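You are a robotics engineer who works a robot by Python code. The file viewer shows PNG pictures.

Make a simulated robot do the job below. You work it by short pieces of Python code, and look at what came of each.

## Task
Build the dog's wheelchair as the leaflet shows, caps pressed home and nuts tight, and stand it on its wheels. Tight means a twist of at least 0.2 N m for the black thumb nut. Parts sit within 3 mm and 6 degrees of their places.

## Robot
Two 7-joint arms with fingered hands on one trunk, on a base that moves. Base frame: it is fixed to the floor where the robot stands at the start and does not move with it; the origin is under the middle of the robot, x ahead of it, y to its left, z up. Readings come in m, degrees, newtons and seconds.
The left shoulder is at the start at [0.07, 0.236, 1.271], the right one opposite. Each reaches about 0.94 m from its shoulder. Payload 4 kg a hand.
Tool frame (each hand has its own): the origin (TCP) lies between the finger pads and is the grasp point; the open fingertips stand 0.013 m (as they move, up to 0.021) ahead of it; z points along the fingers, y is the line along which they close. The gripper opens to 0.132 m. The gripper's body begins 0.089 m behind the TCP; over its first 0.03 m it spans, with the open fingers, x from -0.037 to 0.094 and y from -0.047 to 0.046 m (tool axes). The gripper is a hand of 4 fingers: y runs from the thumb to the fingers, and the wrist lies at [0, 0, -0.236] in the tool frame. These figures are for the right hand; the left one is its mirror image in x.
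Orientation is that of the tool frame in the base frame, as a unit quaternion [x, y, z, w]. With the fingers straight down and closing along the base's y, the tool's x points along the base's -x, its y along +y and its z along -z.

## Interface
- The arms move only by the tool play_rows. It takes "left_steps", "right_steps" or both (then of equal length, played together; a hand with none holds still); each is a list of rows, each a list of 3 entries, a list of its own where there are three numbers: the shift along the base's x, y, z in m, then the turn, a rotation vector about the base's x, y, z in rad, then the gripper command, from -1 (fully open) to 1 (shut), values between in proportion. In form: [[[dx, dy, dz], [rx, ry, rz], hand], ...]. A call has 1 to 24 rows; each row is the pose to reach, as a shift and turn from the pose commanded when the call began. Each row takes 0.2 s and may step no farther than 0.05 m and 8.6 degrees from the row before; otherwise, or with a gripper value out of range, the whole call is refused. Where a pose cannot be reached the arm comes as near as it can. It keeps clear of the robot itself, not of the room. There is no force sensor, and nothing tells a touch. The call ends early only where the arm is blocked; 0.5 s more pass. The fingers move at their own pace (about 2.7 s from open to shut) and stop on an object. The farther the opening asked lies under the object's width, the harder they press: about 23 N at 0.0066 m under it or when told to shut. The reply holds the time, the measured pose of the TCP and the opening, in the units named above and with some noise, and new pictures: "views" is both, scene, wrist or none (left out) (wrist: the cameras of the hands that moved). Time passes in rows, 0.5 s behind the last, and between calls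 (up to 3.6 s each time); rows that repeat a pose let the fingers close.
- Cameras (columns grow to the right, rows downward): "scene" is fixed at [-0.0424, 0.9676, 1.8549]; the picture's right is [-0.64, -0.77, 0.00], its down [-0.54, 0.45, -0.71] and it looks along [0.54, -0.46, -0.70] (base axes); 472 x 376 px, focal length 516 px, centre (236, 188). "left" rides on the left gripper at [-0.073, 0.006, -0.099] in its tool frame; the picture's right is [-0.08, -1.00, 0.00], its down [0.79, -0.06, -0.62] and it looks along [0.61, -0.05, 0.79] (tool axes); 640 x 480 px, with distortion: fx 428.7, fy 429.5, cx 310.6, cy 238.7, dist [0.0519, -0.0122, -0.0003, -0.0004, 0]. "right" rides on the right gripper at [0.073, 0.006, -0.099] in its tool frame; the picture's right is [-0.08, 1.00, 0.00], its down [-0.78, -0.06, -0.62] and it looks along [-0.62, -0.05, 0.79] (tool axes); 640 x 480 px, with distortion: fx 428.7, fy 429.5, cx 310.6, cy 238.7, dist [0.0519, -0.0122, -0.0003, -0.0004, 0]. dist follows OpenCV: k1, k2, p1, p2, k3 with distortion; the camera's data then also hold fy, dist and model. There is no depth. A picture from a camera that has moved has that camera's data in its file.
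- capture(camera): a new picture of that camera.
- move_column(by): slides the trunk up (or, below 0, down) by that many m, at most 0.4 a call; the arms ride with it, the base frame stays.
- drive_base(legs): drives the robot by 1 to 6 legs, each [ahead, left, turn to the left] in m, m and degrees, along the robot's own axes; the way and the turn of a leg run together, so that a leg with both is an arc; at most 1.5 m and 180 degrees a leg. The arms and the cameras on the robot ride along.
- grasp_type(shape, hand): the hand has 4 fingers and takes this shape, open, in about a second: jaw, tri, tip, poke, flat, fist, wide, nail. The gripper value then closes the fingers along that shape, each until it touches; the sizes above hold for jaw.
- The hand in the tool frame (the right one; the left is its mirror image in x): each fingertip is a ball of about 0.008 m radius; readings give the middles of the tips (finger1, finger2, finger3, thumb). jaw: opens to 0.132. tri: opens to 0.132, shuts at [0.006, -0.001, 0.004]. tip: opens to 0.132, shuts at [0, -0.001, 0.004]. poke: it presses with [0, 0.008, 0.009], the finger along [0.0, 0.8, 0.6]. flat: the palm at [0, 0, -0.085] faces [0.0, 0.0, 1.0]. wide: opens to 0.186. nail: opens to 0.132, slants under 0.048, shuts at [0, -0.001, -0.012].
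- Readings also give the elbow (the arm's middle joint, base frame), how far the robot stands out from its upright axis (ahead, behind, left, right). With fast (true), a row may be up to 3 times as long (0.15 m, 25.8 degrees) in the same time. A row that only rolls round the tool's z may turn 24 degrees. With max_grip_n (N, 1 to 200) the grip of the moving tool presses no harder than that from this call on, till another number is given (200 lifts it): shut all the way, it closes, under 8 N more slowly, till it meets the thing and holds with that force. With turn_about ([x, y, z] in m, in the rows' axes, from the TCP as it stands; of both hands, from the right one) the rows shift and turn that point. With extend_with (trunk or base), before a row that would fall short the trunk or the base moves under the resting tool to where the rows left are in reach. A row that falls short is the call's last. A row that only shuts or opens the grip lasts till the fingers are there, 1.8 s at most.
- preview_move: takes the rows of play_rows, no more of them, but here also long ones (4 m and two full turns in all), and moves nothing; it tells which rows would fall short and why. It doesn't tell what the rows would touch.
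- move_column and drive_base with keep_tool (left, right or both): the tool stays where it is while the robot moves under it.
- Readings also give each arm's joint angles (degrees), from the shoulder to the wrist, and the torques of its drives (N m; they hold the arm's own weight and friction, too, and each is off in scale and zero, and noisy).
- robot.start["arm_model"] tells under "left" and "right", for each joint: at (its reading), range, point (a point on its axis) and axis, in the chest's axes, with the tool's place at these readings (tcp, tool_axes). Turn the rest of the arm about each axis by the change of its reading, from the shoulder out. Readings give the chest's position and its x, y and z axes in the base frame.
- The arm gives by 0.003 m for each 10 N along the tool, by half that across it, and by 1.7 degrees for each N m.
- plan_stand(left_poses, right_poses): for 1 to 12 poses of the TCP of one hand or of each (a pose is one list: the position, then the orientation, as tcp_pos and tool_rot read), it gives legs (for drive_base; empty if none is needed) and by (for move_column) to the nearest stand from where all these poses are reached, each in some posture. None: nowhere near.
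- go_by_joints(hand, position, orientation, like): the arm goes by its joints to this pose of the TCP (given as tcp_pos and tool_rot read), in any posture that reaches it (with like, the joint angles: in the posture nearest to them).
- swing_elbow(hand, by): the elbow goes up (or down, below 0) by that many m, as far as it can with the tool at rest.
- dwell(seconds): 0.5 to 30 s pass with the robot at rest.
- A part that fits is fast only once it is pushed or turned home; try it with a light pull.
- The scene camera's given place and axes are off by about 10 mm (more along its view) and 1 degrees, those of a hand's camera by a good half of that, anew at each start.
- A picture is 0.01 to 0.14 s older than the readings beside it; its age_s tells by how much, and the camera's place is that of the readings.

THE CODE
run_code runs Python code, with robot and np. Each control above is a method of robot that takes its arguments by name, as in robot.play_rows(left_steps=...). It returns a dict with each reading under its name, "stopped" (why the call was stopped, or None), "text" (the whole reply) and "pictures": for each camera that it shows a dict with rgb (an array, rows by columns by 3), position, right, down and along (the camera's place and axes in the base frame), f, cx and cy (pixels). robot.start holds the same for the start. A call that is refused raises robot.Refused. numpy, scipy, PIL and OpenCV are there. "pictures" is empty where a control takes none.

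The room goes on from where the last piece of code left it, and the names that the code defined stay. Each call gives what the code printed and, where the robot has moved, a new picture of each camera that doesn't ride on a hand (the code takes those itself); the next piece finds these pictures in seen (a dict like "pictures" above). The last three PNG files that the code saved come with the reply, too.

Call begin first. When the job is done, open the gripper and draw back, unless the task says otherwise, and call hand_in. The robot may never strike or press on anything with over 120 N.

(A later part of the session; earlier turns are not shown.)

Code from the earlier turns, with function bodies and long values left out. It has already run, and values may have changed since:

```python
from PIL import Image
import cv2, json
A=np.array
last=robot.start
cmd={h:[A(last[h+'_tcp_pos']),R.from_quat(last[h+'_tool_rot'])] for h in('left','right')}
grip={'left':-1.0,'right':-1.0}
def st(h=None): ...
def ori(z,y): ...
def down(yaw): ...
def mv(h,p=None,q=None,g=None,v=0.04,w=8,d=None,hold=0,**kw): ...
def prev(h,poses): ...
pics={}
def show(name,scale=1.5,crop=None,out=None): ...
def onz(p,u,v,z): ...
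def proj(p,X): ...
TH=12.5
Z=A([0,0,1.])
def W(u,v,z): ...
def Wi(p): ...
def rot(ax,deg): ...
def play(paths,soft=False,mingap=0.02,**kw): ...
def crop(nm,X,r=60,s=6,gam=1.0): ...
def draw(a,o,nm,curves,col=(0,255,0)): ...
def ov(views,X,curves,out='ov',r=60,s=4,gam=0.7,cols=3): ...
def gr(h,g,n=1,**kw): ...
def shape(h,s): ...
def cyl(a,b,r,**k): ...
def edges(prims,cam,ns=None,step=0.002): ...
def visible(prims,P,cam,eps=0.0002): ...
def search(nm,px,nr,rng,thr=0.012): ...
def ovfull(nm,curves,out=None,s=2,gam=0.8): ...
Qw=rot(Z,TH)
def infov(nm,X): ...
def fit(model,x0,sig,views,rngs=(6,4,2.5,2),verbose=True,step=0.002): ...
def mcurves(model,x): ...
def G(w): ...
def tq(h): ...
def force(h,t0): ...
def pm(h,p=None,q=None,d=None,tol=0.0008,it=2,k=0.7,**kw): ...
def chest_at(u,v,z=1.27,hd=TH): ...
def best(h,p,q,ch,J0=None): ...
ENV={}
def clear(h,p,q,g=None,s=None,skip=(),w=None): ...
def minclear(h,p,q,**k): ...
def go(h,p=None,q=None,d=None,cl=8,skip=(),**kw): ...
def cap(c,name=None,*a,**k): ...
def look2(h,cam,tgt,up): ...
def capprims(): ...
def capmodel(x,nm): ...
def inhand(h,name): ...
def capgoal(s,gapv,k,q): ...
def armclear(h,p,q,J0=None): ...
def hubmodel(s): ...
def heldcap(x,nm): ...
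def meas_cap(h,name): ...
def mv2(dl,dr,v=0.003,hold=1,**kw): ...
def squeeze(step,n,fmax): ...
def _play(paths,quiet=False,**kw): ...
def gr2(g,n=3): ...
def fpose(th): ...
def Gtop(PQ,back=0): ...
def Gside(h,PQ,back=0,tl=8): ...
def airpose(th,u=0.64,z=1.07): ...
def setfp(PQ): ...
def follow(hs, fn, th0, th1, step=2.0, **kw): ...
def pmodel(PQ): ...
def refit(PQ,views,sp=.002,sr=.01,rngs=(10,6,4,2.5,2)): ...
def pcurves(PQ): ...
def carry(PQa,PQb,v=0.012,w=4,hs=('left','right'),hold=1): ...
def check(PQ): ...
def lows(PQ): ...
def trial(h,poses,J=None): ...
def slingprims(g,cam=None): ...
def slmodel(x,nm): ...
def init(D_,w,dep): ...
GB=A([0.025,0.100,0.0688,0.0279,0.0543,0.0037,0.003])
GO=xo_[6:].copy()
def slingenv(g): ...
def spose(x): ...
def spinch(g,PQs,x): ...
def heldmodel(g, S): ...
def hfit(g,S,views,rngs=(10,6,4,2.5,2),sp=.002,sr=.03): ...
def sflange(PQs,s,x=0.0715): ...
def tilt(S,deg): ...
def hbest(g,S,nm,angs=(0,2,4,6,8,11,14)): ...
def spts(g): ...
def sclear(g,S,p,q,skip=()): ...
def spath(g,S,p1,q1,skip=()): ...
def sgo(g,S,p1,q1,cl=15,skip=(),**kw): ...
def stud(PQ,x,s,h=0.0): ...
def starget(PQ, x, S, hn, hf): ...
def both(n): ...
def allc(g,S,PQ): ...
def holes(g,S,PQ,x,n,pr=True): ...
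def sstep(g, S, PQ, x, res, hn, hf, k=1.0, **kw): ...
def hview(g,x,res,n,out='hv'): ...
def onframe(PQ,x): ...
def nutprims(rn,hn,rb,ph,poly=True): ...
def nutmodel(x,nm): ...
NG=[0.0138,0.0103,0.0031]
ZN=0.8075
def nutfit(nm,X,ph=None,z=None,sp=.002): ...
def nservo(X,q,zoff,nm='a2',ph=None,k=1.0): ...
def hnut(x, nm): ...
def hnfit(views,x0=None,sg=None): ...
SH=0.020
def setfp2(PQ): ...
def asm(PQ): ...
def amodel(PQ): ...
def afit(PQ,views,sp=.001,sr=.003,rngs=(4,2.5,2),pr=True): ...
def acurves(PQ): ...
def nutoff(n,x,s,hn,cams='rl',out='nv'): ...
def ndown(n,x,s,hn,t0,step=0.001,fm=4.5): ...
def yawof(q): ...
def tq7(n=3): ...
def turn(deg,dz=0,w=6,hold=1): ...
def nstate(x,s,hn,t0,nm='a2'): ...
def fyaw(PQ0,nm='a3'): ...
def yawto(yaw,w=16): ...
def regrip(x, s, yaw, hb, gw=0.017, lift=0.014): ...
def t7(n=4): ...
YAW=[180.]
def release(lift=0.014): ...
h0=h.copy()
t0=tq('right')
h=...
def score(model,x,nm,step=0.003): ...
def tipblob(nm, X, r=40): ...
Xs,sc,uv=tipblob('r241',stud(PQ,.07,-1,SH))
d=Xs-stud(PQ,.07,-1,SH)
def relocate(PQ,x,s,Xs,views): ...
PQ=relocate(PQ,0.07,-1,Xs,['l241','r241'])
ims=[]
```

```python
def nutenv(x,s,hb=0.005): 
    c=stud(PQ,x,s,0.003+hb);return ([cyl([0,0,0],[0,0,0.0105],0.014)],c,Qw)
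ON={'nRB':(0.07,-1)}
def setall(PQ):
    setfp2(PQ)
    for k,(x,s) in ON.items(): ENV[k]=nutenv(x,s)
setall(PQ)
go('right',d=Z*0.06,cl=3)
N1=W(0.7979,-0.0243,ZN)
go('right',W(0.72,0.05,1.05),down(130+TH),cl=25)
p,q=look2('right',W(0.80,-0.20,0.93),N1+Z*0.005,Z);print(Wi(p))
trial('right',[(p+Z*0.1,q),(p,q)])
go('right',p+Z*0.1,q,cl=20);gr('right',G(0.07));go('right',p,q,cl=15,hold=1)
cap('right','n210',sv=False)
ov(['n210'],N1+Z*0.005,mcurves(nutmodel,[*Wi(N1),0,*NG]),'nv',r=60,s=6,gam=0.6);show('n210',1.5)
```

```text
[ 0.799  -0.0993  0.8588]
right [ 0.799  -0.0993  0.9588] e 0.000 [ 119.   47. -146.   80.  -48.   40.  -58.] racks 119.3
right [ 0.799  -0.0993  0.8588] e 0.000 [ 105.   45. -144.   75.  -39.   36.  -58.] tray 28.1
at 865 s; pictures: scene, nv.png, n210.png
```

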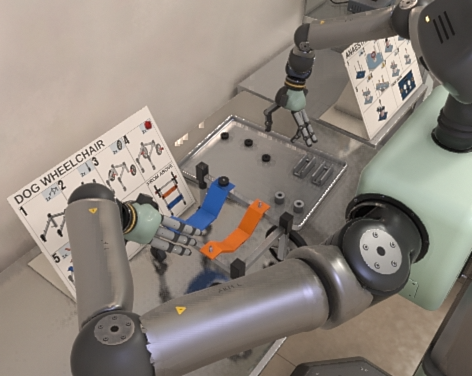

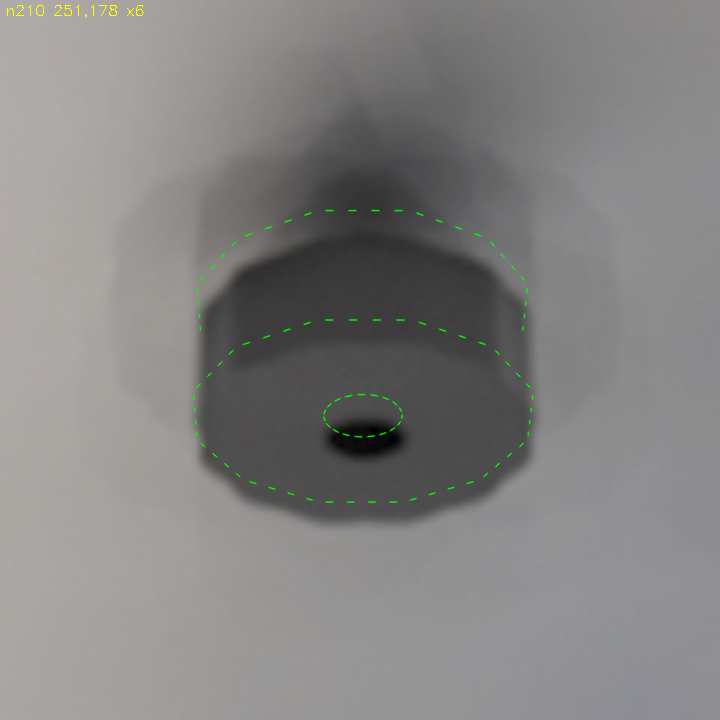

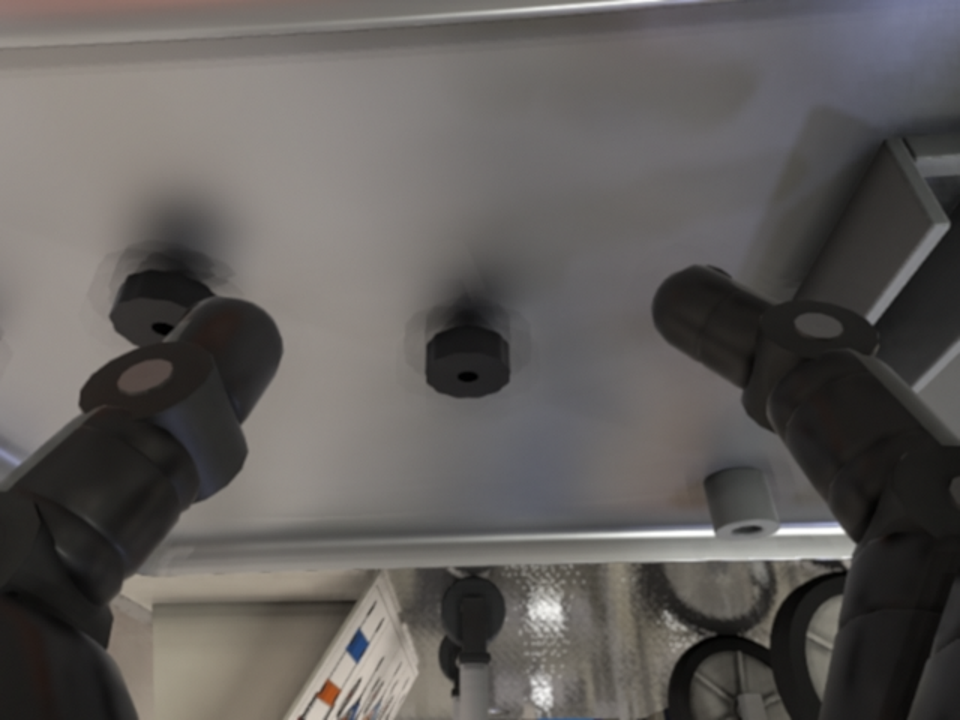

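```python
NX={}
for k,X0,vs in((1,(0.7979,-0.0243),['n210','t201','t202','t203','t204','t205','t206']),(2,(0.8828,-0.0496),['n210','t201','t202','t203','t204','t205','t206','o200','o203']),(3,(0.963,-0.0296),['t200','t201','t203','t204','t205','t206','o200','o203'])):
    out=[]
    for ph in(-0.175,0,0.175):
        x=fit(nutmodel,[*X0,0.8095,ph,0.0136,0.010,0.0031],[.002,.002,.002,.1,.0003,.0005,.0002],vs,rngs=(5,3,2,1.5,1.5),step=0.001,verbose=False)
        out.append((sum(score(nutmodel,x,nm,0.001) for nm in vs),x))
    sc,x=max(out,key=lambda t:t[0]);NX[k]=x;print(k,round(sc),x,np.degrees(x[3]).round(1),[round(o[0]) for o in out])
ov(['n210','t204','t205'],W(*NX[1][:3])+Z*0.005,mcurves(nutmodel,NX[1]),'nv',r=40,s=5,gam=0.6)
```

```text
1 690 [ 0.7976 -0.0241  0.8098 -0.0011  0.0136  0.0098  0.0029] -0.1 [683, 690, 684]
2 795 [ 0.8825 -0.0492  0.8097 -0.1877  0.0136  0.0098  0.0029] -10.8 [795, 787, 787]
3 685 [ 0.9632 -0.0294  0.8094 -0.1995  0.0136  0.0099  0.0029] -11.4 [685, 665, 681]
at 865 s; pictures: nv.png
```

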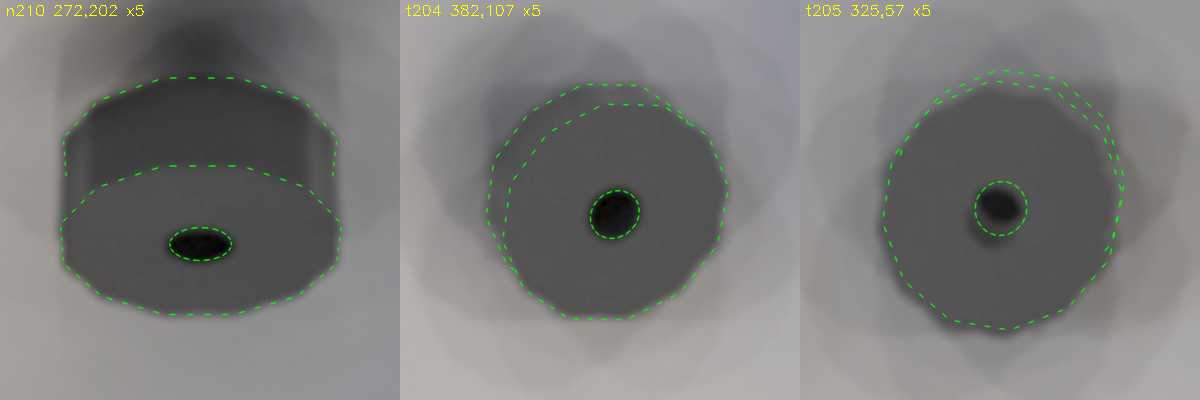

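```python
NG=[0.0136,0.0099,0.0030];ZN=0.8097
def npick(k,yaw,shape_='jaw',gw=0.018):
    x=NX[k];X=W(*x[:2],ZN);ph=x[3];yaw=yaw+((np.degrees(ph)-yaw+15)%30-15);q=down(yaw+TH);YAW[0]=yaw
    print('yaw',yaw,{n:round(v*1000,1) for n,v in clear('right',X+Z*0.013,q).items() if v<0.02})
    go('right',X+Z*0.045,q,cl=8,hold=1)
    for it,(zo,kk) in enumerate(((0.028,1.0),(0.017,0.8),(0.0131,0.6),(0.0131,0.5))):
        cap('right','a2',sv=False,n=2);xf_=nutfit('a2',X,ph,z=ZN,sp=.003);X=W(*xf_[:2],ZN);P,Q=pics['a2']['pose']
        d=X+Z*zo-q.apply([0.0002,0,0])-P;print('nut',xf_[:2],'error',(Wi(d)*1000).round(1))
        if it==3 and np.linalg.norm(d)<0.0009:break
        d[:2]*=kk;mv('right',cmd['right'][0]+d,q*Q.inv()*cmd['right'][1],v=0.004,hold=1)
    gr('right',G(0.030));print(gr('right',G(gw),n=2),(A(last['right_fingertips'])*1000).round(1).tolist())
    mv('right',d=Z*0.016,v=0.004,hold=1);del ENV['nut%d'%k]
    cap('right','a2',sv=False);h=hnfit(['a2'],A([0,0,0.003,0,0,0]),[.0015,.0015,.0007,.03,.06,.1])
    ov(['a2'],pics['a2']['pose'][0]-Z*0.005,mcurves(hnut,h),'nv',r=130,s=3,gam=0.5);return h
go('right',d=Z*0.07,cl=15);shape('right','jaw');gr('right',G(0.038))
go('right',N1+Z*0.09,down(90+TH),cl=20)
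hn=npick(1,90)
```

```text
yaw 89.93588697492362 {'table': np.float64(8.2), 'tray': np.float64(2.2), 'nut1': np.float64(5.3)}
nut [ 0.7974 -0.0245] error [ -2.8   3.3 -16.5]
nut [ 0.7969 -0.0242] error [  0.8  -0.1 -13.9]
nut [ 0.7972 -0.0242] error [ 1.  -0.3 -2.8]
nut [ 0.7974 -0.0247] error [ 0.5 -1.   1.3]
0.0187 [[23.1, 13.0, 4.8], [-0.5, 20.4, 5.3], [-23.6, 15.0, 4.5], [-0.4, -18.2, 3.8]]
[('a2', 100, 0.27)]
held nut [0.65 1.58 3.11] [0.6 0.4 4.2] sd [0.27 0.13 0.44] [1.1 1.1 1.9]
at 885 s; pictures: scene, nv.png
```

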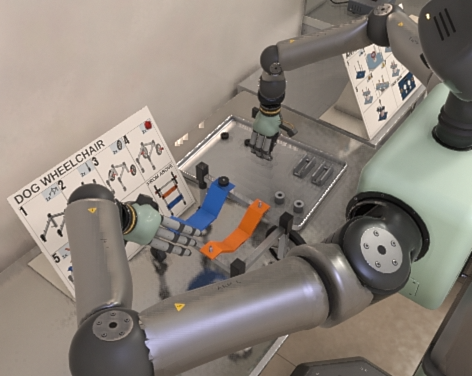

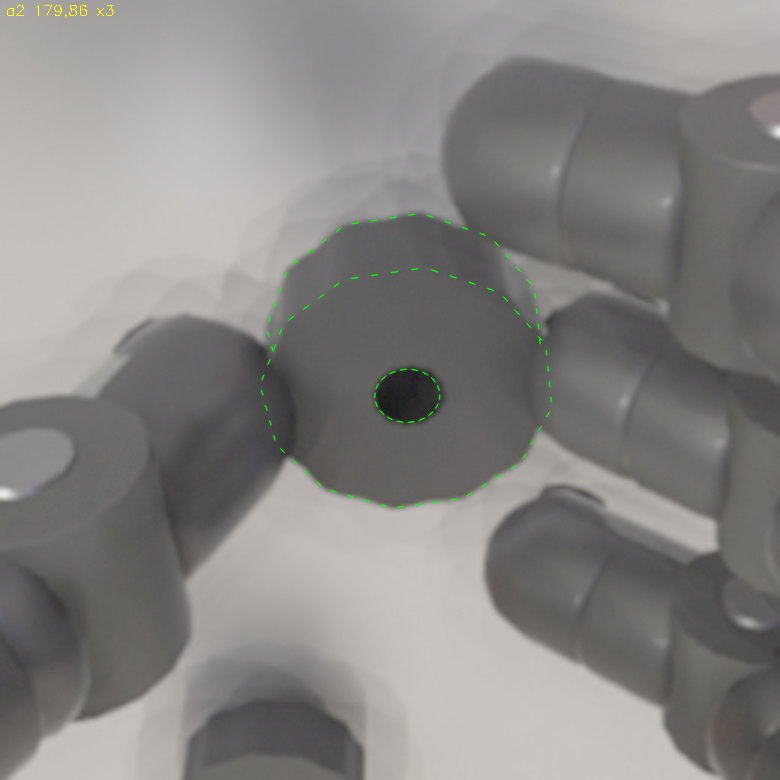

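```python
def nabove(x,s,hn,camu=0.0,yaw=270):
    tg=stud(PQ,x,s,SH);t=Wi(tg)
    go('right',A([*cmd['right'][0][:2],1.07]),cl=5)
    p,q=look2('left',W(t[0]+camu,t[1]+0.33,1.058),tg,Z)
    go('left',p,q,cl=15,hold=1)
    q=down(yaw+TH);off=-q.apply([hn[0],hn[1],0])
    go('right',W(min(t[0],0.70),0.15,1.07),down(180+TH),cl=25)
    go('right',tg+Z*0.06,q,cl=25);YAW[0]=yaw
    pm('right',tg+off+Z*(0.013+0.004+0.009),q,cl=8,it=1)
def nlook(n,x,s,hn):
    both(n);h=hnfit(['r'+n],hn,[.001,.001,.0002,.02,.03,.05]);E=nutoff(n,x,s,h);return h,E
nabove(0.18,-1,hn)
hn,E=nlook('250',0.18,-1,hn)
```

```text
right at [0.6094 0.2815 1.0251] err [ 0.8 -1.7  1.3] [-0.01  0.12  0.26] J [126.5, 8.0, -115.1, 118.8, -55.8, 22.8, -70.5]
[('r250', 108, 0.22)]
held nut [0.82 1.25 3.11] [ 0.7 -0.5  4.2] sd [0.14 0.11 0.19] [0.9 0.7 1.6]
frame off [-0.6  0.2 -0.4] [-0.11 -0.03 -0.03]
r250 nut bottom - stud tip [ 1.6 -1.5 14.5] tilt [ 0.7 -0.7]
frame off [-0.5 -1.2  0.4] [0.02 0.15 0.22]
l250 nut bottom - stud tip [-0.8  0.3 13.4] tilt [ 0.7 -0.7]
at 895 s; pictures: scene, nv.png
```

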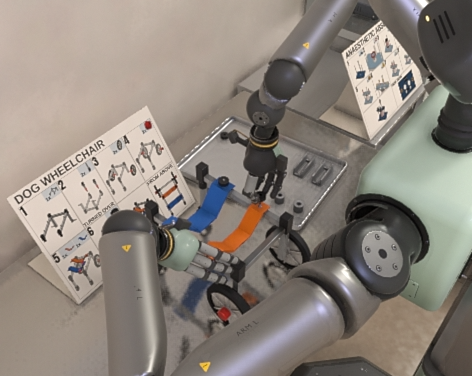

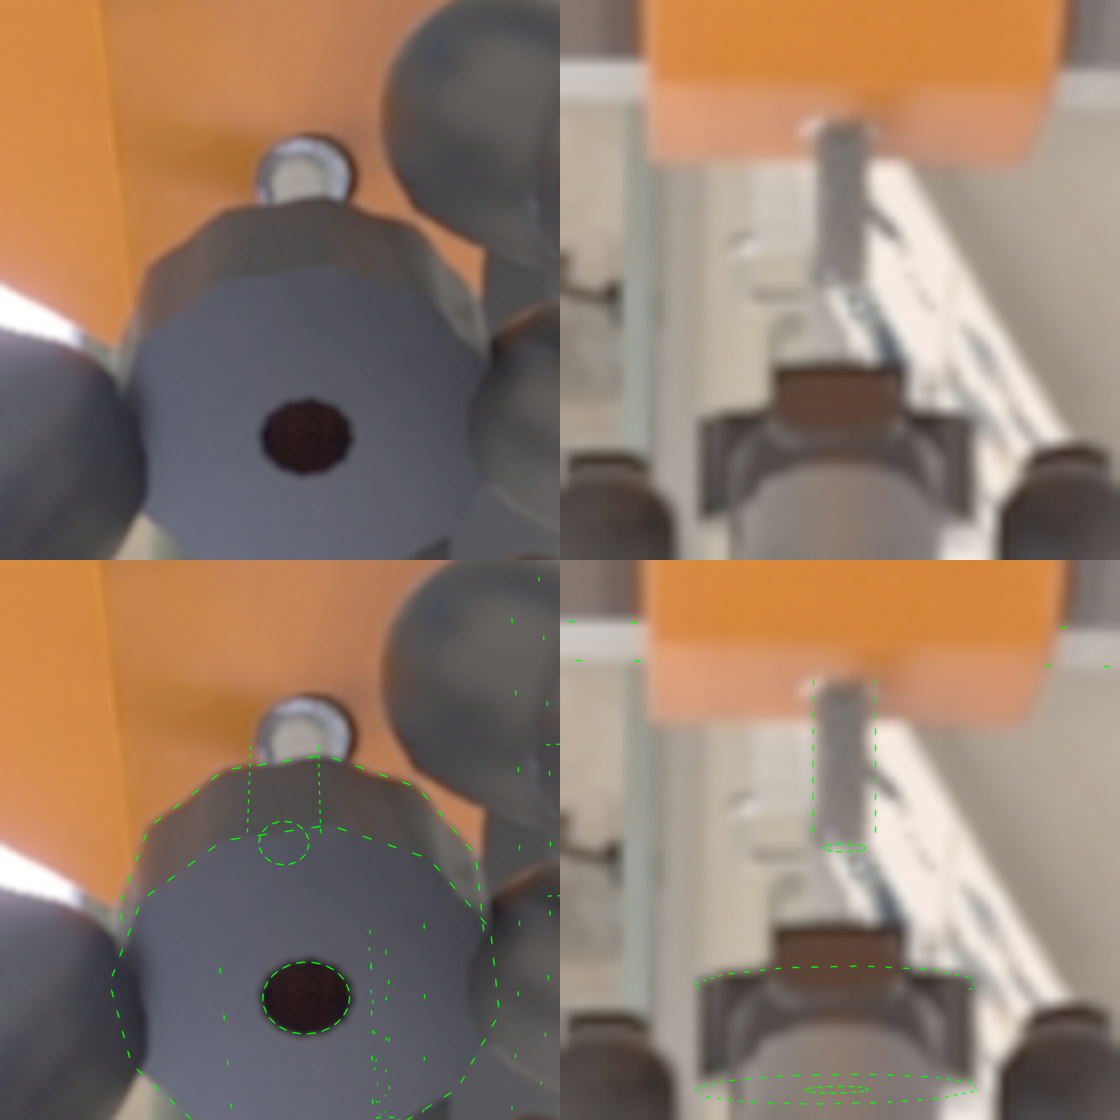

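```python
def slfit(nm,x,s):
    g=GB if x<0.1 else GO;Ps,Qs=onframe(PQ,x);yaw=np.arctan2(*Wi(Qs.apply([1,0,0]))[1::-1])
    y=fit(slmodel,[*Wi(Ps),yaw,0,0,*g],[.002,.002,.0004,.01,.002,.002]+[0]*7,[nm],rngs=(10,6,4,2.5,2),verbose=False)
    P,Q=spose(y);hs=[P+Q.apply([k*0.085,0,0]) for k in(-1,1)];c=stud(PQ,x,s);return min(hs,key=lambda a:np.linalg.norm(a-c)),y
def nlook(n,x,s,hn):
    both(n);h=hnfit(['r'+n],hn,[.001,.001,.0002,.02,.03,.05]);H,y=slfit('r'+n,x,s);_,Pn,Qn=hnut(h,'r'+n);print('right cam: disc - hole',(Wi(Pn-H)*1000).round(1))
    E=nutoff(n,x,s,h,cams='l',out='nv')
    a,o=crop('r'+n,H+Z*0.015,140,4,0.7);draw(a,o,'r'+n,mcurves(slmodel,y)('r'+n)+mcurves(hnut,h)('r'+n)+[A([H,H+Z*0.017])])
    Image.fromarray(np.hstack([a,A(Image.open('nv.png'))])).save('nv.png');return h,E
H,y=slfit('r250',0.18,-1);print('before: disc - hole',(Wi(hnut(hn,'r250')[1]-H)*1000).round(1))
mv('right',d=W(0.0004,0.0002,-0.0075),v=0.003,hold=1)
hn,E=nlook('251',0.18,-1,hn)
```

```text
before: disc - hole [-0.2  0.9 31.6]
[('r251', 107, 0.21)]
held nut [0.86 1.23 3.11] [ 0.7 -0.8  4.1] sd [0.13 0.1  0.19] [0.8 0.7 1.5]
right cam: disc - hole [ 1.4  0.8 23.5]
frame off [ 0.3 -0.5  0. ] [-0.02  0.16  0.23]
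l251 nut bottom - stud tip [-0.5  0.1  6. ] tilt [ 1.  -0.8]
at 896 s; pictures: scene, nv.png
```

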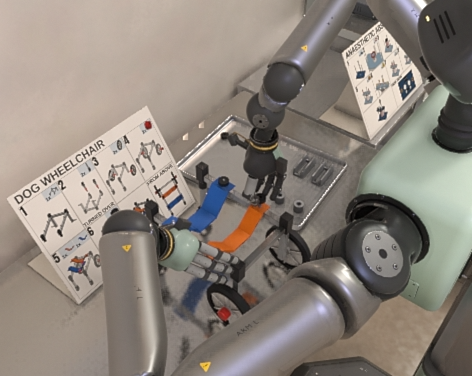

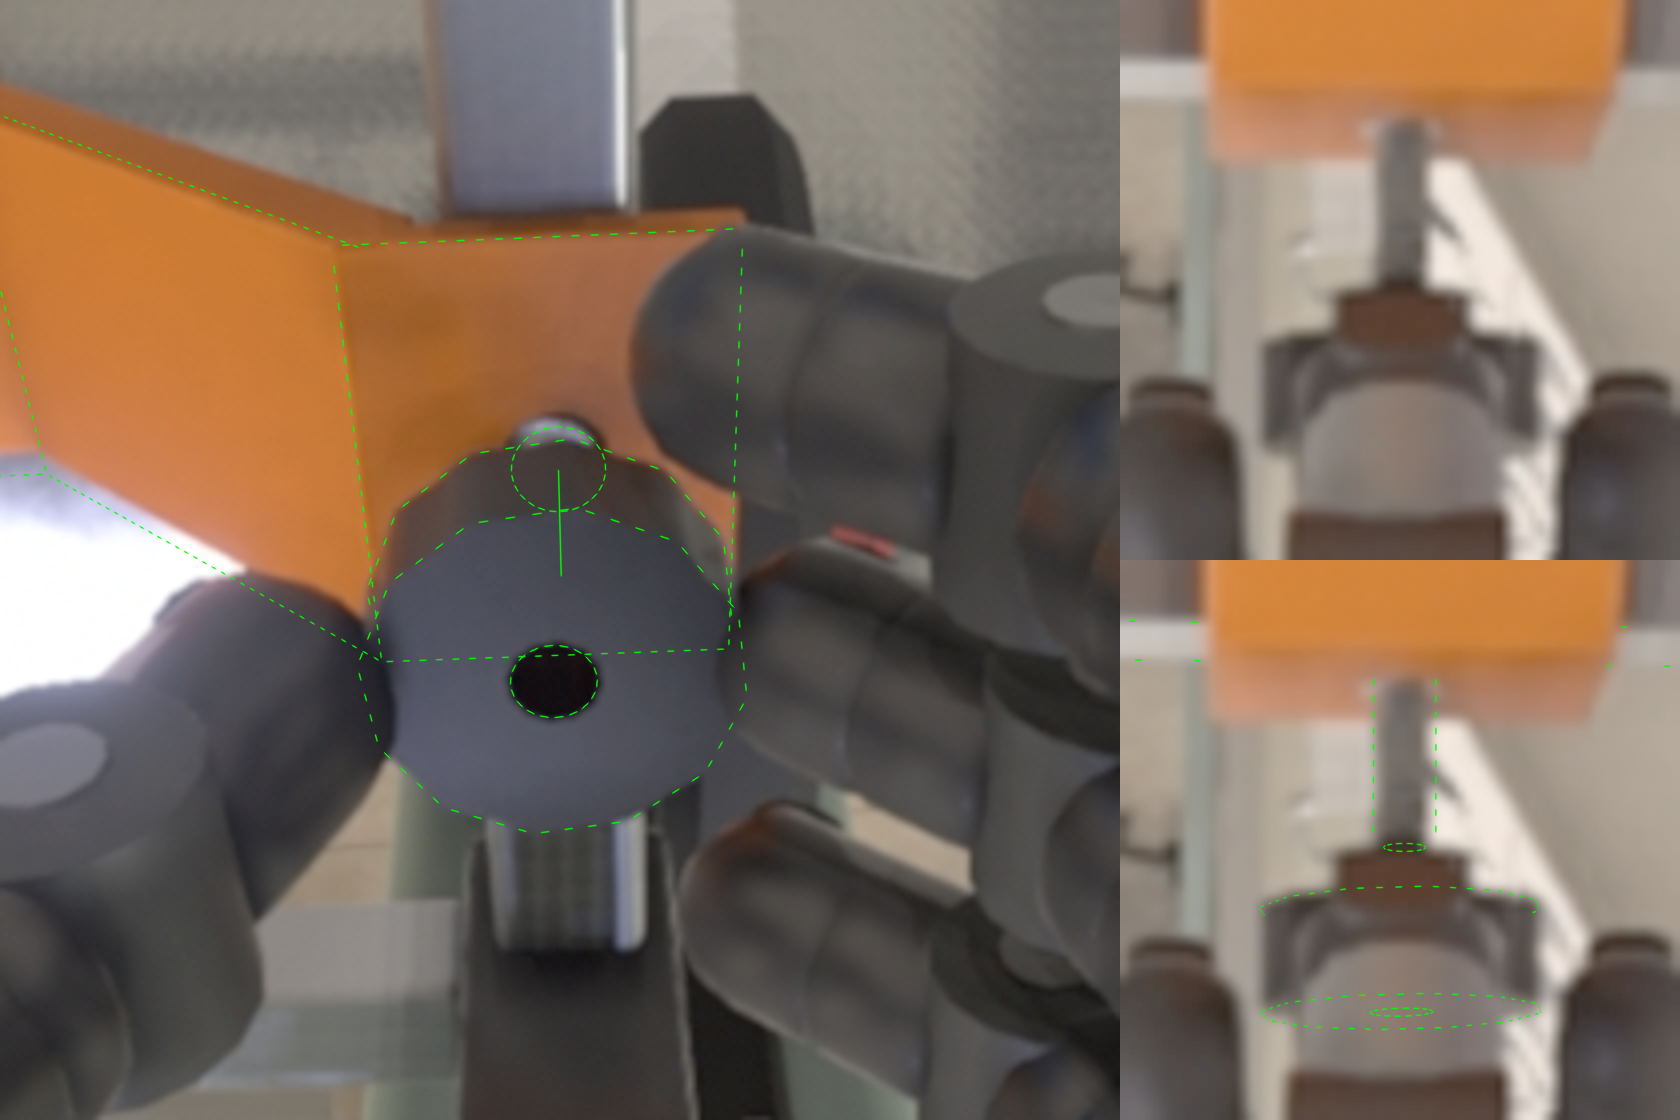

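```python
def ndown(x,s,hn,steps,fm=4.0):
    t0=None;l0=None
    for i,step in enumerate(steps):
        mv('right',d=-Z*step,v=0.002,soft=True,hold=1)
        if t0 is None:t0=tq('right')
        cap('right','a2',sv=False,n=2);P,Q=pics['a2']['pose'];F=force('right',t0)
        h=fit(hnut,hn,[.0015,.0015,.0005,.03,.06,.1],['a2'],rngs=(8,5,3,2,1.5),step=0.001,verbose=False)
        gp=P[2]-hn[2]-0.0099-stud(PQ,x,s,0.003)[2];lg=(P-cmd['right'][0])[2];l0=lg if l0 is None else l0
        print(i,'over flange',round(gp*1000,1),'lag',(Wi(P-cmd['right'][0])*1000).round(1),'F',F.round(1),'nut',(h[:3]*1000).round(1),np.degrees(h[3:]).round(1))
        if F[2]<-fm or abs(h[4]-hn[4])>0.08 or gp-(lg-l0)<0.0052:break
    return h,t0
mv('right',d=W(0.0002,-0.0002,-0.001),v=0.003,hold=1)
h,t0=ndown(0.18,-1,hn,[.001,.0015,.0015,.002,.002,.002,.002,.002,.001,.001,.001,.001,.001])
h,E=nlook('252',0.18,-1,h)
```

```text
0 over flange 20.3 lag [ 1.3 -1.4 -0.2] F [0. 0. 0.] nut [0.9 1.2 3.1] [ 0.8 -1.   4.1]
1 over flange 19.5 lag [ 1.2 -1.2  0.5] F [ 0.2  1.3 -0.4] nut [0.9 1.2 3.1] [ 0.7 -0.8  4.1]
2 over flange 17.7 lag [ 0.3 -1.4  0.2] F [0.  0.6 2.7] nut [0.9 1.3 3.1] [ 0.6 -0.8  4.2]
3 over flange 16.2 lag [-0.1 -1.3  0.7] F [-0.2  0.7  1.2] nut [0.9 1.2 3.1] [ 0.5 -0.6  4.1]
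4 over flange 14.2 lag [-0.2 -0.8  0.7] F [ 0.7  0.6 -0.8] nut [1.  1.2 3. ] [0.9 0.6 4. ]
5 over flange 12.1 lag [-1.  -0.9  0.6] F [ 0.  -0.1  0.8] nut [1.  1.3 3. ] [ 0.7 -0.3  4.2]
6 over flange 9.5 lag [-0.5 -1.1  0. ] F [-0.8 -0.5  2.4] nut [1.4 0.8 3.1] [0.  0.2 4.1]
7 over flange 8.3 lag [-0.5 -1.6  0.8] F [-0.7  0.  -0.5] nut [0.9 0.7 2.8] [ 0.5 -0.5  4.1]
8 over flange 7.9 lag [-1.1 -1.6  1.4] F [-0.5  0.2 -4.5] nut [0.5 0.7 2.8] [ 0.7 -1.1  4.4]
[('r252', 106, 0.6)]
held nut [0.47 0.7  2.79] [ 0.7 -1.1  4.4] sd [0.15 0.12 0.19] [0.9 0.6 1.7]
right cam: disc - hole [-2.6  1.4  8.4]
frame off [-0.4 -1.2  0.1] [0.14 0.24 0.03]
l252 nut bottom - stud tip [-0.7  0.3 -8.4] tilt [ 1.2 -0.8]
at 903 s; pictures: scene, nv.png
```

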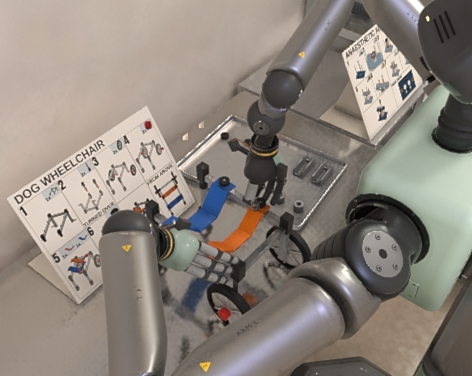

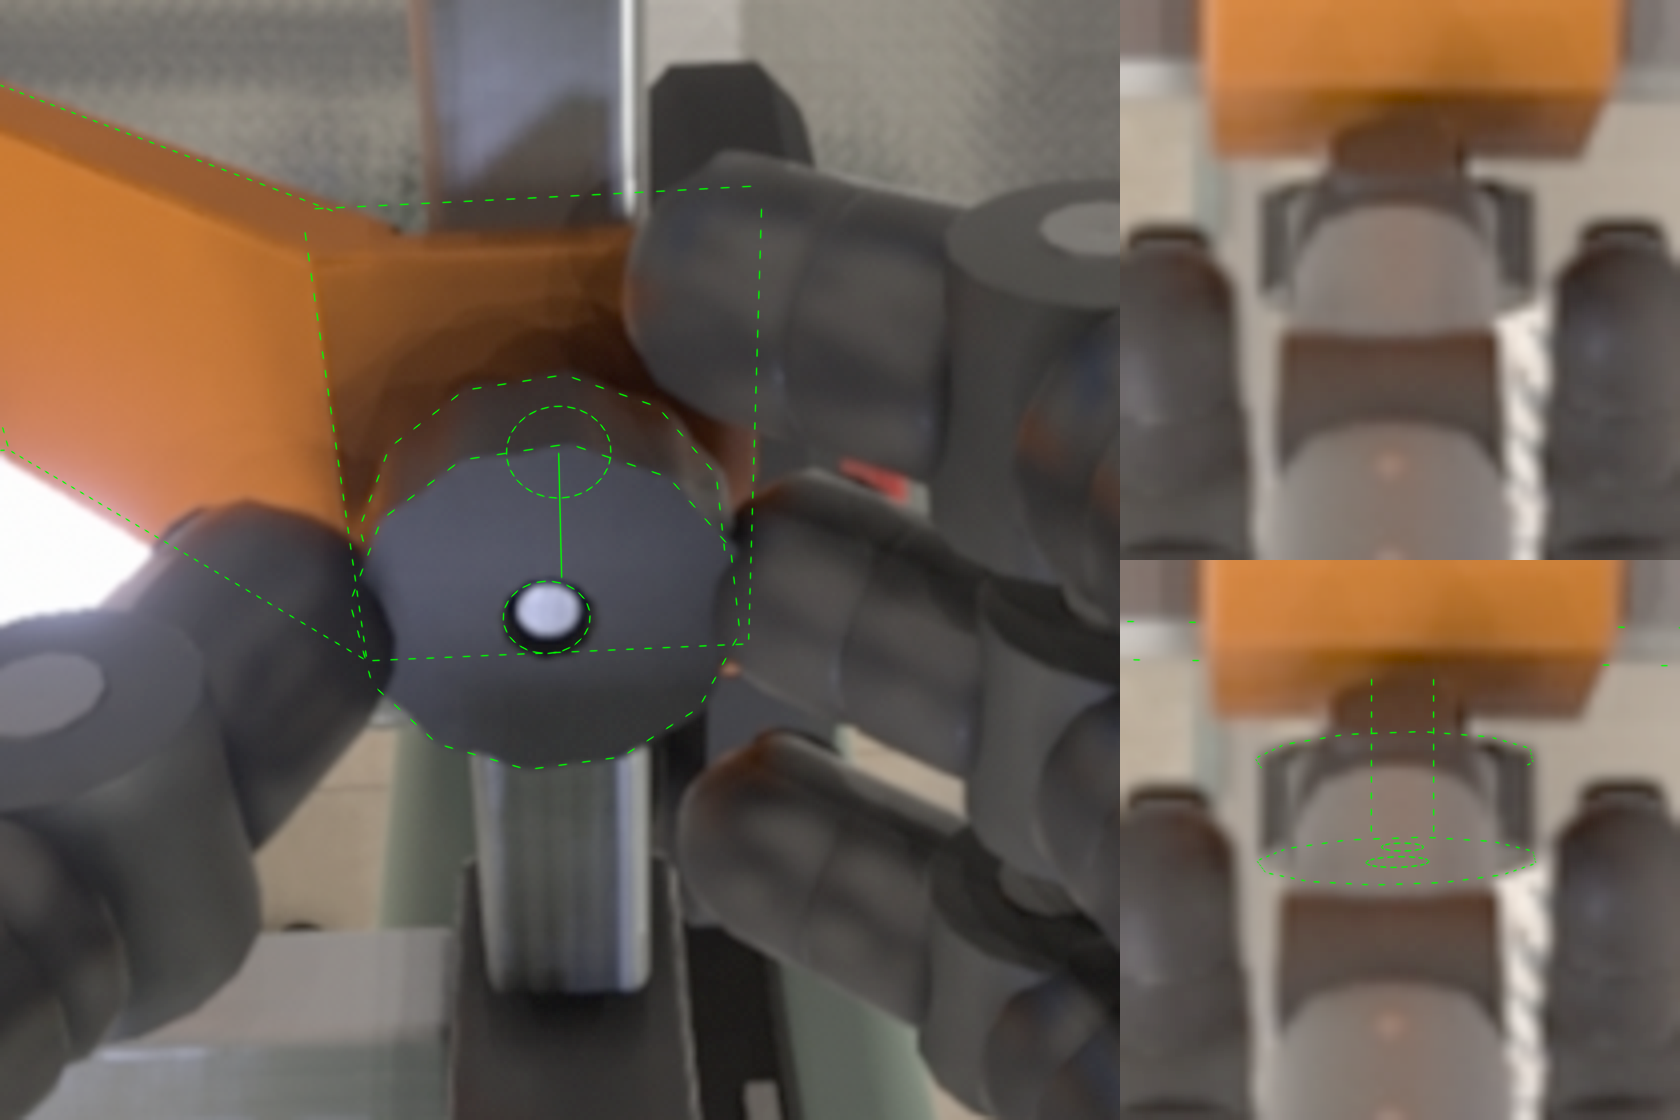

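```python
PIV=np.zeros(3)
def turn(deg,dz=0,w=6,hold=1):
    p,q=cmd['right'];c=p+q.apply(PIV);n=int(np.ceil(abs(deg)/w)) or 1;P=[]
    for i in range(1,n+1):
        qi=rot(Z,-deg*i/n)*q;P.append((c+Z*dz*i/n-qi.apply(PIV),qi,grip['right']))
    return play({'right':P+[P[-1]]*hold},soft=True)
def nstate(x,s,hn,t0,nm='a2'):
    cap('right',nm,sv=False,n=2);P,Q=pics[nm]['pose'];F=force('right',t0)
    h=fit(hnut,hn,[.0015,.0015,.0002,.01,.01,.1],[nm],rngs=(8,5,3,2,1.5),step=0.001,verbose=False)
    C=P+Q.apply(h[:3]);Xs,sc,uv=tipblob(nm,C,r=8);b=proj(nm,C)[0]
    print('yaw %.0f J7 %.0f'%(yawof(Q),last['right_joint angles'][6]),'over',round((C[2]-0.0099-stud(PQ,x,s,0.003)[2])*1000,1),'xy',(Wi(C-stud(PQ,x,s))[:2]*1000).round(1),'lagz %.1f'%((P-cmd['right'][0])[2]*1000),'Fz %.1f'%F[2],'t7 %.2f'%tq('right')[6],'nut',(h[:3]*1000).round(1),np.degrees(h[5]).round(1),'w',last['right_gripper_width'],'proud %.1f'%((uv[1]-b[1])*0.48))
    return h
def stroke(x,s,h,total,step=45,w=7.5,lim=-0.27):
    global PIV
    t0=tq('right');h0=h.copy();done=0
    while done<total-1:
        d=min(step,total-done);PIV=A([h[0],h[1],0])
        turn(d,dz=-0.001*d/360,w=w);YAW[0]-=d;done+=d;h=nstate(x,s,h,t0)
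        if abs(np.degrees(h[5]-h0[5]))>8 or tq('right')[6]<lim or np.hypot(*(h[:2]-h0[:2]))>0.003: print('stop');break
    PIV=np.zeros(3);TURNS[(x,s)]=TURNS.get((x,s),0)+done;return h
TURNS={(0.07,-1):690}
print(min(minclear('right',cmd['right'][0],down(y+TH),skip=('orange',)) [::-1] for y in range(50,271,10)))
h=nstate(0.18,-1,h,t0)
h=stroke(0.18,-1,h,225)
```

```text
(np.float64(4.4), 'frame')
yaw 270 J7 -70 over 8.2 xy [-0.7 -0.7] lagz 1.4 Fz -4.5 t7 -0.09 nut [0.5 0.7 2.8] 4.3 w 0.0186 proud -1.0
yaw 225 J7 -26 over 7.8 xy [-0.9 -0.7] lagz 1.0 Fz 3.5 t7 -0.14 nut [0.  0.6 2.7] 6.8 w 0.0191 proud -0.9
yaw 180 J7 17 over 8.1 xy [-2.5 -1.5] lagz 1.4 Fz 7.3 t7 -0.13 nut [0.3 1.2 2.7] 7.7 w 0.0189 proud -0.6
yaw 135 J7 61 over 7.3 xy [-0.7 -0.8] lagz 0.6 Fz 6.9 t7 -0.04 nut [0.5 1.4 2.6] 8.7 w 0.0189 proud -0.7
yaw 90 J7 106 over 7.1 xy [-0.6 -0.1] lagz 0.6 Fz 5.8 t7 -0.10 nut [0.3 1.4 2.6] 10.4 w 0.0181 proud -0.3
yaw 45 J7 151 over 6.9 xy [-1.4 -1.5] lagz 0.4 Fz 5.8 t7 -0.11 nut [0.2 1.  2.5] 10.6 w 0.0181 proud -0.0
at 912 s; pictures: scene
```

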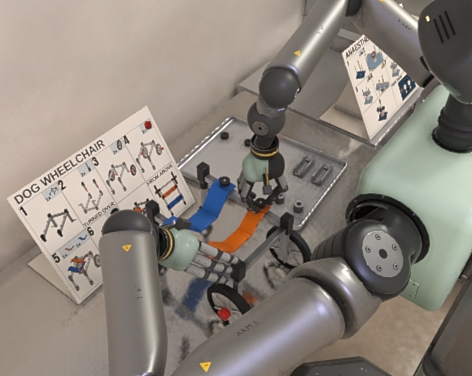

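```python
release();ON['nRO']=(0.18,-1);yawto(180);both('253')
Xs,sc,uv=tipblob('r253',stud(PQ,.18,-1,SH));print(sc,Wi(Xs-stud(PQ,.18,-1,SH))*1000)
PQ=relocate(PQ,0.18,-1,Xs,['l253','r253']);setall(PQ)
go('right',d=Z*0.06,cl=3)
print(last['trunk travel left (down, up)'],last['chest position'],last['stands out'])
for k in(2,3):
    for zc in(1.275,1.2,1.15,1.1):
        for bv in(0.276,0.21):
            print(k,zc,bv,*best('right',W(*NX[k][:2],0.8227),down(90+TH),chest_at(0.218,bv,zc)))
for k in(2,3): print(prev('right',[(W(*NX[k][:2],0.95),down(90+TH)),(W(*NX[k][:2],0.8227),down(90+TH))]))
```

```text
53.56220633907411 [-1.0406 -0.3465  0.    ]
frame at [[0.7181, 0.2759], [0.7257, 0.4458], [0.6082, 0.2809], [0.6158, 0.4507]] z [np.float64(0.9783), np.float64(0.9779), np.float64(0.9781), np.float64(0.9777)]
[-0.75, 0.19] [0.1512, 0.318, 1.2703] [0.484, 0.288, 0.652, 0.345]
2 1.275 0.276 e 0.000 m  10 [  80.   23. -100.   35.  -74.    6.   14.]
2 1.275 0.21 e 0.000 m  10 [  80.   19. -100.   39.  -74.    4.   22.]
2 1.2 0.276 e 0.000 m   6 [  90.   27. -107.   47.  -78.   11.   21.]
2 1.2 0.21 e 0.000 m   7 [  90.   23. -107.   51.  -77.   11.   30.]
2 1.15 0.276 e 0.000 m   5 [  97.   28. -112.   51.  -79.   16.   24.]
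2 1.15 0.21 e 0.000 m   6 [  97.   23. -112.   55.  -78.   17.   32.]
2 1.1 0.276 e 0.000 m   3 [ 103.   27. -116.   53.  -81.   21.   24.]
2 1.1 0.21 e 0.000 m   5 [ 104.   23. -117.   57.  -79.   22.   33.]
3 1.275 0.276 e 0.176 m   1 [  81.    5. -146.   14.  -25.   64.   61.]
3 1.275 0.21 e 0.168 m   1 [  82.   -1. -146.   16.  -28.   63.   63.]
3 1.2 0.276 e 0.134 m   1 [  90.    5. -146.   20.  -42.   63.   46.]
3 1.2 0.21 e 0.119 m   1 [  90.   -0. -146.   21.  -44.   61.   50.]
3 1.15 0.276 e 0.127 m   1 [  96.    5. -146.   24.  -49.   64.   41.]
3 1.15 0.21 e 0.109 m   1 [  96.   -0. -146.   24.  -51.   62.   45.]
3 1.1 0.276 e 0.139 m   1 [ 102.    5. -146.   27.  -52.   66.   39.]
3 1.1 0.21 e 0.118 m   1 [ 102.   -0. -146.   27.  -54.   65.   43.]
every row is in reach
right fingertips at the last pose, as now bent (base frame): [[0.844, 0.162, 0.818], [0.866, 0.167, 0.818], [0.889, 0.171, 0.818], [0.878, 0.114, 0.819]]
{'stopped': None, 'text': 'every row is in reach\nright fingertips at the last pose, as now bent (base frame): [[0.844, 0.162, 0.818], [0.866, 0.167, 0.818], [0.889, 0.171, 0.818], [0.878, 0.114, 0.819]]', 'every row is in reach': '', 'right fingertips at the last pose, as now bent (base frame)': [[0.844, 0.162, 0.818], [0.866, 0.167, 0.818], [0.889, 0.171, 0.818], [0.878, 0.114, 0.819]], 'pictures': {}}
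right hand would fall short: row 1, 2 (row 1: joint 3 at its end (1 is at the shoulder); short by 0.03 m and 6.0 degrees; the last pose is in reach with the trunk moved by -0.05 m; with extend_with the robot looks for a place from which the rows are in reach)
right fingertips at the last pose, as now bent (base frame): [[0.919, 0.199, 0.818], [0.941, 0.204, 0.818], [0.964, 0.208, 0.818], [0.953, 0.15, 0.819]]
{'stopped': None, 'text': 'right hand would fall short: row 1, 2 (row 1: joint 3 at its end (1 is at the shoulder); short by 0.03 m and 6.0 degrees; the last pose is in reach with the trunk moved by -0.05 m; with extend_with the robot looks for a place from which the rows are in reach)\nright fingertips at the last pose, as now bent (base frame): [[0.919, 0.199, 0.818], [0.941, 0.204, 0.818], [0.964, 0.208, 0.818], [0.953, 0.15, 0.819]]', 'right hand would fall short': 'row 1, 2 (row 1: joint 3 at its end (1 is at the shoulder); short by 0.03 m and 6.0 degrees; the last pose is in reach with the trunk moved by -0.05 m; with extend_with the robot looks for a place from which the rows are in reach)', 'right fingertips at the last pose, as now bent (base frame)': [[0.919, 0.199, 0.818], [0.941, 0.204, 0.818], [0.964, 0.208, 0.818], [0.953, 0.15, 0.819]], 'pictures': {}}
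at 918 s; pictures: scene
```

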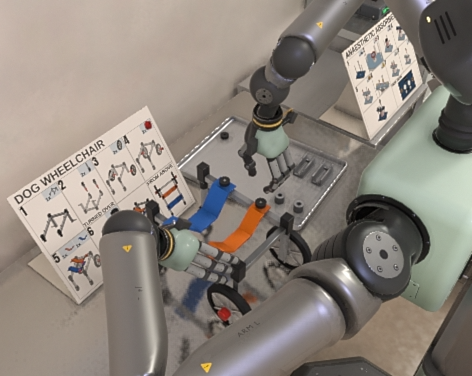

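```python
N2=W(*NX[2][:2],ZN)
go('right',W(0.70,0.08,1.05),down(130+TH),cl=25)
go('right',N2+Z*0.10,down(80+TH),cl=20)
hn=npick(2,80);st('right')
for x in(0.07,0.18):
    for bv in(0.276,0.33,0.38):
        for zc in(1.275,1.35):
            print(x,bv,zc,*best('right',stud(PQ,x,1,0.025),down(180+TH),chest_at(0.2126,bv,zc)))
```

```text
yaw 79.24340378557305 {'table': np.float64(8.2), 'tray': np.float64(2.2), 'nut2': np.float64(5.1)}
nut [ 0.8828 -0.0502] error [  0.1  -2.5 -17.6]
nut [ 0.8824 -0.0502] error [  0.1   2.7 -11.1]
nut [ 0.8831 -0.0496] error [ 0.2  0.8 -4.9]
nut [ 0.8821 -0.0499] error [-0.8  1.   1.4]
0.0186 [[23.3, 13.8, 3.9], [0.1, 20.3, 6.4], [-23.1, 15.1, 4.8], [-0.1, -19.0, 2.9]]
[('a2', 107, 0.28)]
held nut [0.06 1.7  2.68] [ 0.5 -0.5  2.8] sd [0.26 0.12 0.42] [1.  0.9 1.9]
right t 935.5 p [0.8713 0.1419 0.8385] dp [-0.773  -1.757   0.0186] dr [-0.08  0.05 -0.26] w 0.0195 J [90.8, 25.2, -125.6, 50.3, -61.6, 22.0, 41.7]
0.07 0.276 1.275 e 0.008 m   1 [ 110.  -22. -116.   59.  -69.   33.   -6.]
0.07 0.276 1.35 e 0.012 m   1 [  97.  -22. -113.   54.  -73.   21.  -12.]
0.07 0.33 1.275 e 0.000 m  11 [ 111.  -12. -113.   73.  -69.   28.   -5.]
0.07 0.33 1.35 e 0.000 m  11 [  99.  -12. -112.   69.  -71.   17.   -8.]
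0.07 0.38 1.275 e 0.000 m  15 [ 111.   -3. -113.   82.  -69.   24.   -4.]
0.07 0.38 1.35 e 0.000 m  14 [ 100.   -4. -112.   79.  -70.   14.   -7.]
0.18 0.276 1.275 e 0.000 m   5 [ 115.  -18. -108.   85.  -66.   25.   15.]
0.18 0.276 1.35 e 0.000 m   4 [ 102.  -19. -110.   82.  -68.   15.   12.]
0.18 0.33 1.275 e 0.000 m  14 [ 115.   -9. -108.   96.  -66.   22.   16.]
0.18 0.33 1.35 e 0.000 m  13 [ 103.  -10. -110.   93.  -67.   12.   13.]
0.18 0.38 1.275 e 0.000 m  18 [ 114.   -1. -108.  105.  -66.   19.   16.]
0.18 0.38 1.35 e 0.000 m  17 [ 103.   -2. -110.  102.  -67.    9.   14.]
at 936 s; pictures: scene, nv.png
```

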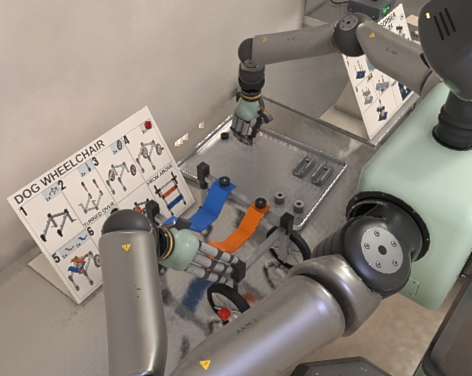

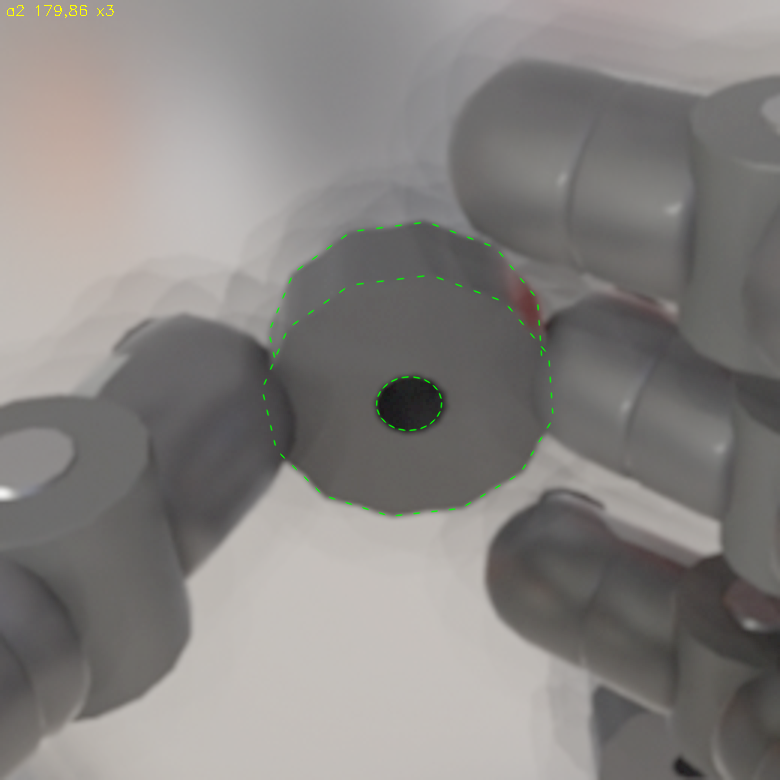

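```python
go('right',W(0.80,-0.03,0.98),cl=5)
nabove(0.18,1,hn)
st();hn,E=nlook('260',0.18,1,hn)
```

```text
right at [0.6166 0.4519 1.0236] err [ 0.9 -0.6 -0.1] [-0.05 -0.02 -0.03] J [124.4, -17.8, -111.8, 90.0, -56.3, 32.4, -68.5]
left t 949.3 p [0.4578 0.7774 1.0308] dp [-0.72   -0.3424 -1.8231] dr [-0.34 -0.16  0.09] w 0.1322 J [114.9, 89.7, -111.7, 104.6, -79.8, 40.8, -74.6]
right t 949.3 p [0.5044 0.575  1.0242] dp [1.1785 0.0116 0.498 ] dr [-0.11 -0.01  0.02] w 0.0189 J [124.4, -17.8, -111.8, 90.0, -56.3, 32.4, -68.5]
[('r260', 111, 0.32)]
held nut [0.17 1.27 2.65] [ 1.2 -1.1  4.1] sd [0.14 0.11 0.19] [0.9 0.7 1.6]
right cam: disc - hole [-0.3  0.8 29.9]
frame off [-1.4 -0.8  0.9] [-0.04 -0.03  0.09]
l260 nut bottom - stud tip [ 0.7  0.7 13. ] tilt [ 1.1 -1.2]
at 949 s; pictures: scene, nv.png
```

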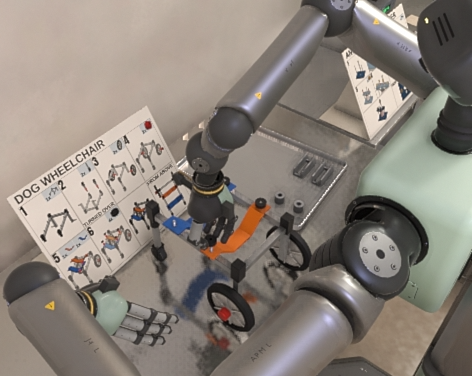

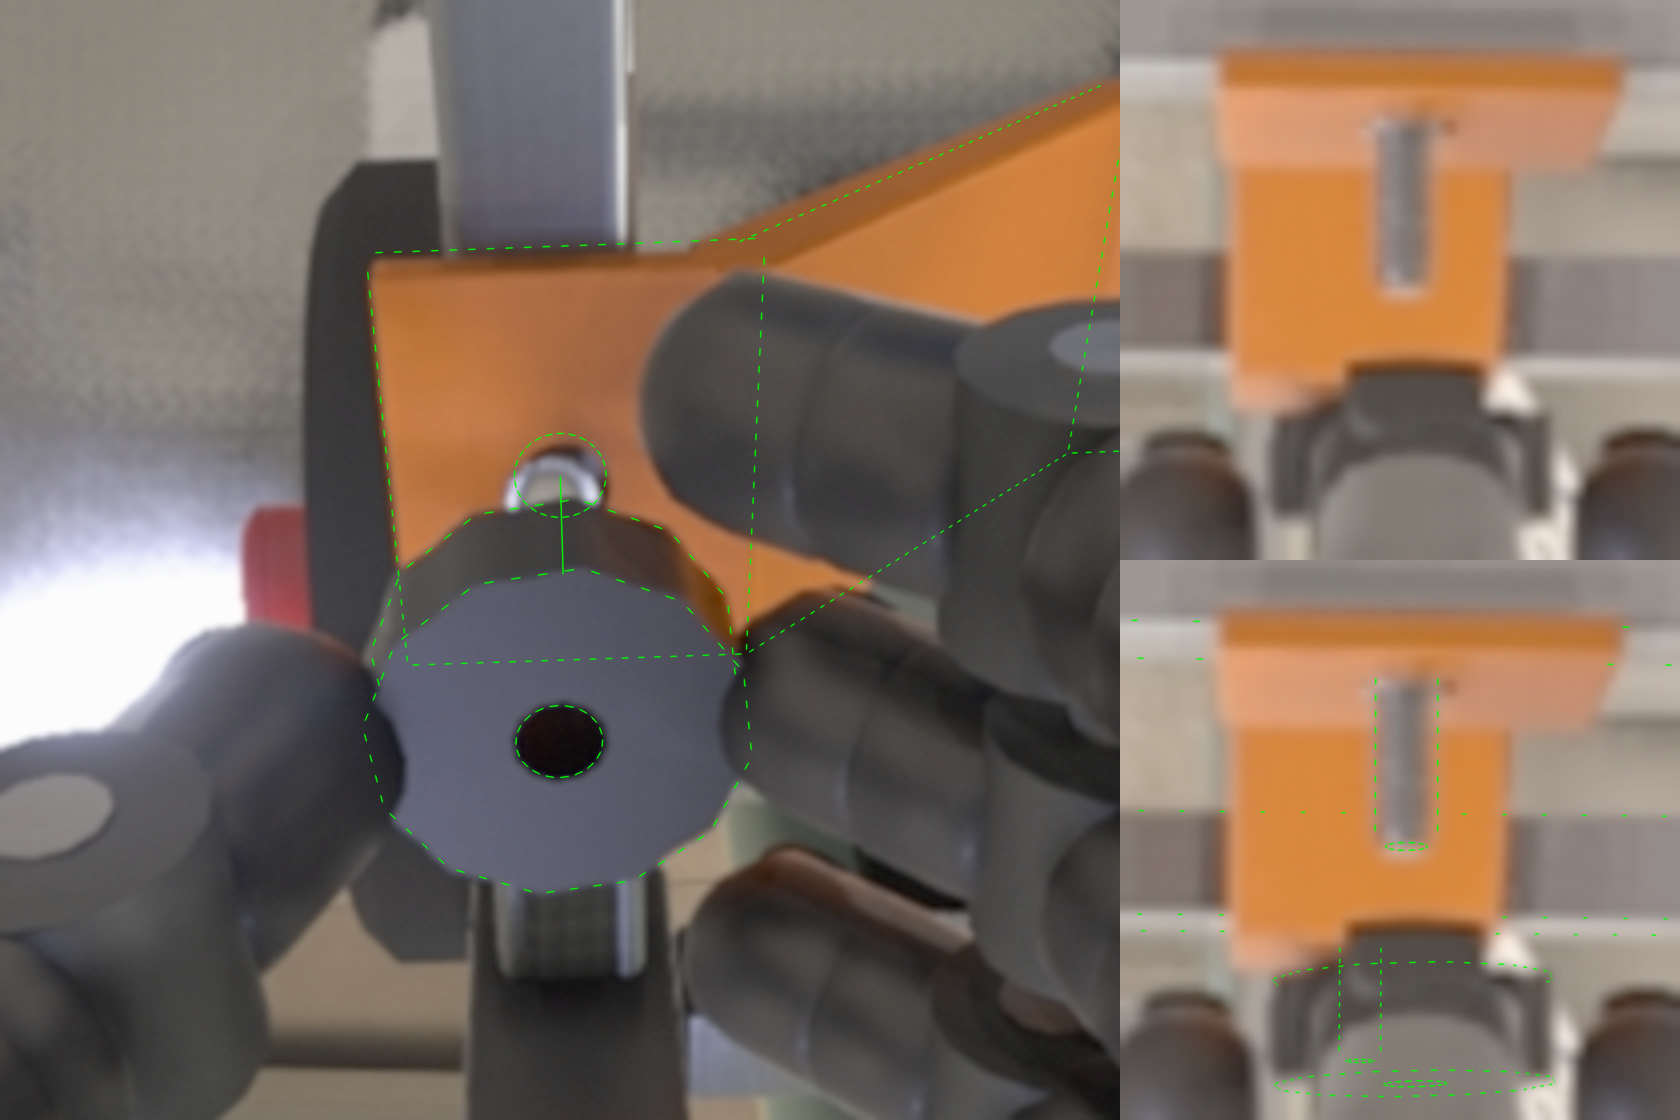

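```python
mv('right',d=W(-0.0006,-0.0001,-0.007),v=0.003,hold=1)
hn,E=nlook('261',0.18,1,hn)
```

```text
[('r261', 108, 0.22)]
held nut [0.2  1.59 2.65] [ 1.5 -0.7  4.7] sd [0.13 0.1  0.19] [0.8 0.6 1.5]
right cam: disc - hole [-3.7 -0.2 23.6]
frame off [-1.4 -0.9  0.8] [-0.04 -0.03  0.09]
l261 nut bottom - stud tip [-2.3 -0.5  6.5] tilt [ 0.7 -1.5]
at 951 s; pictures: scene, nv.png
```

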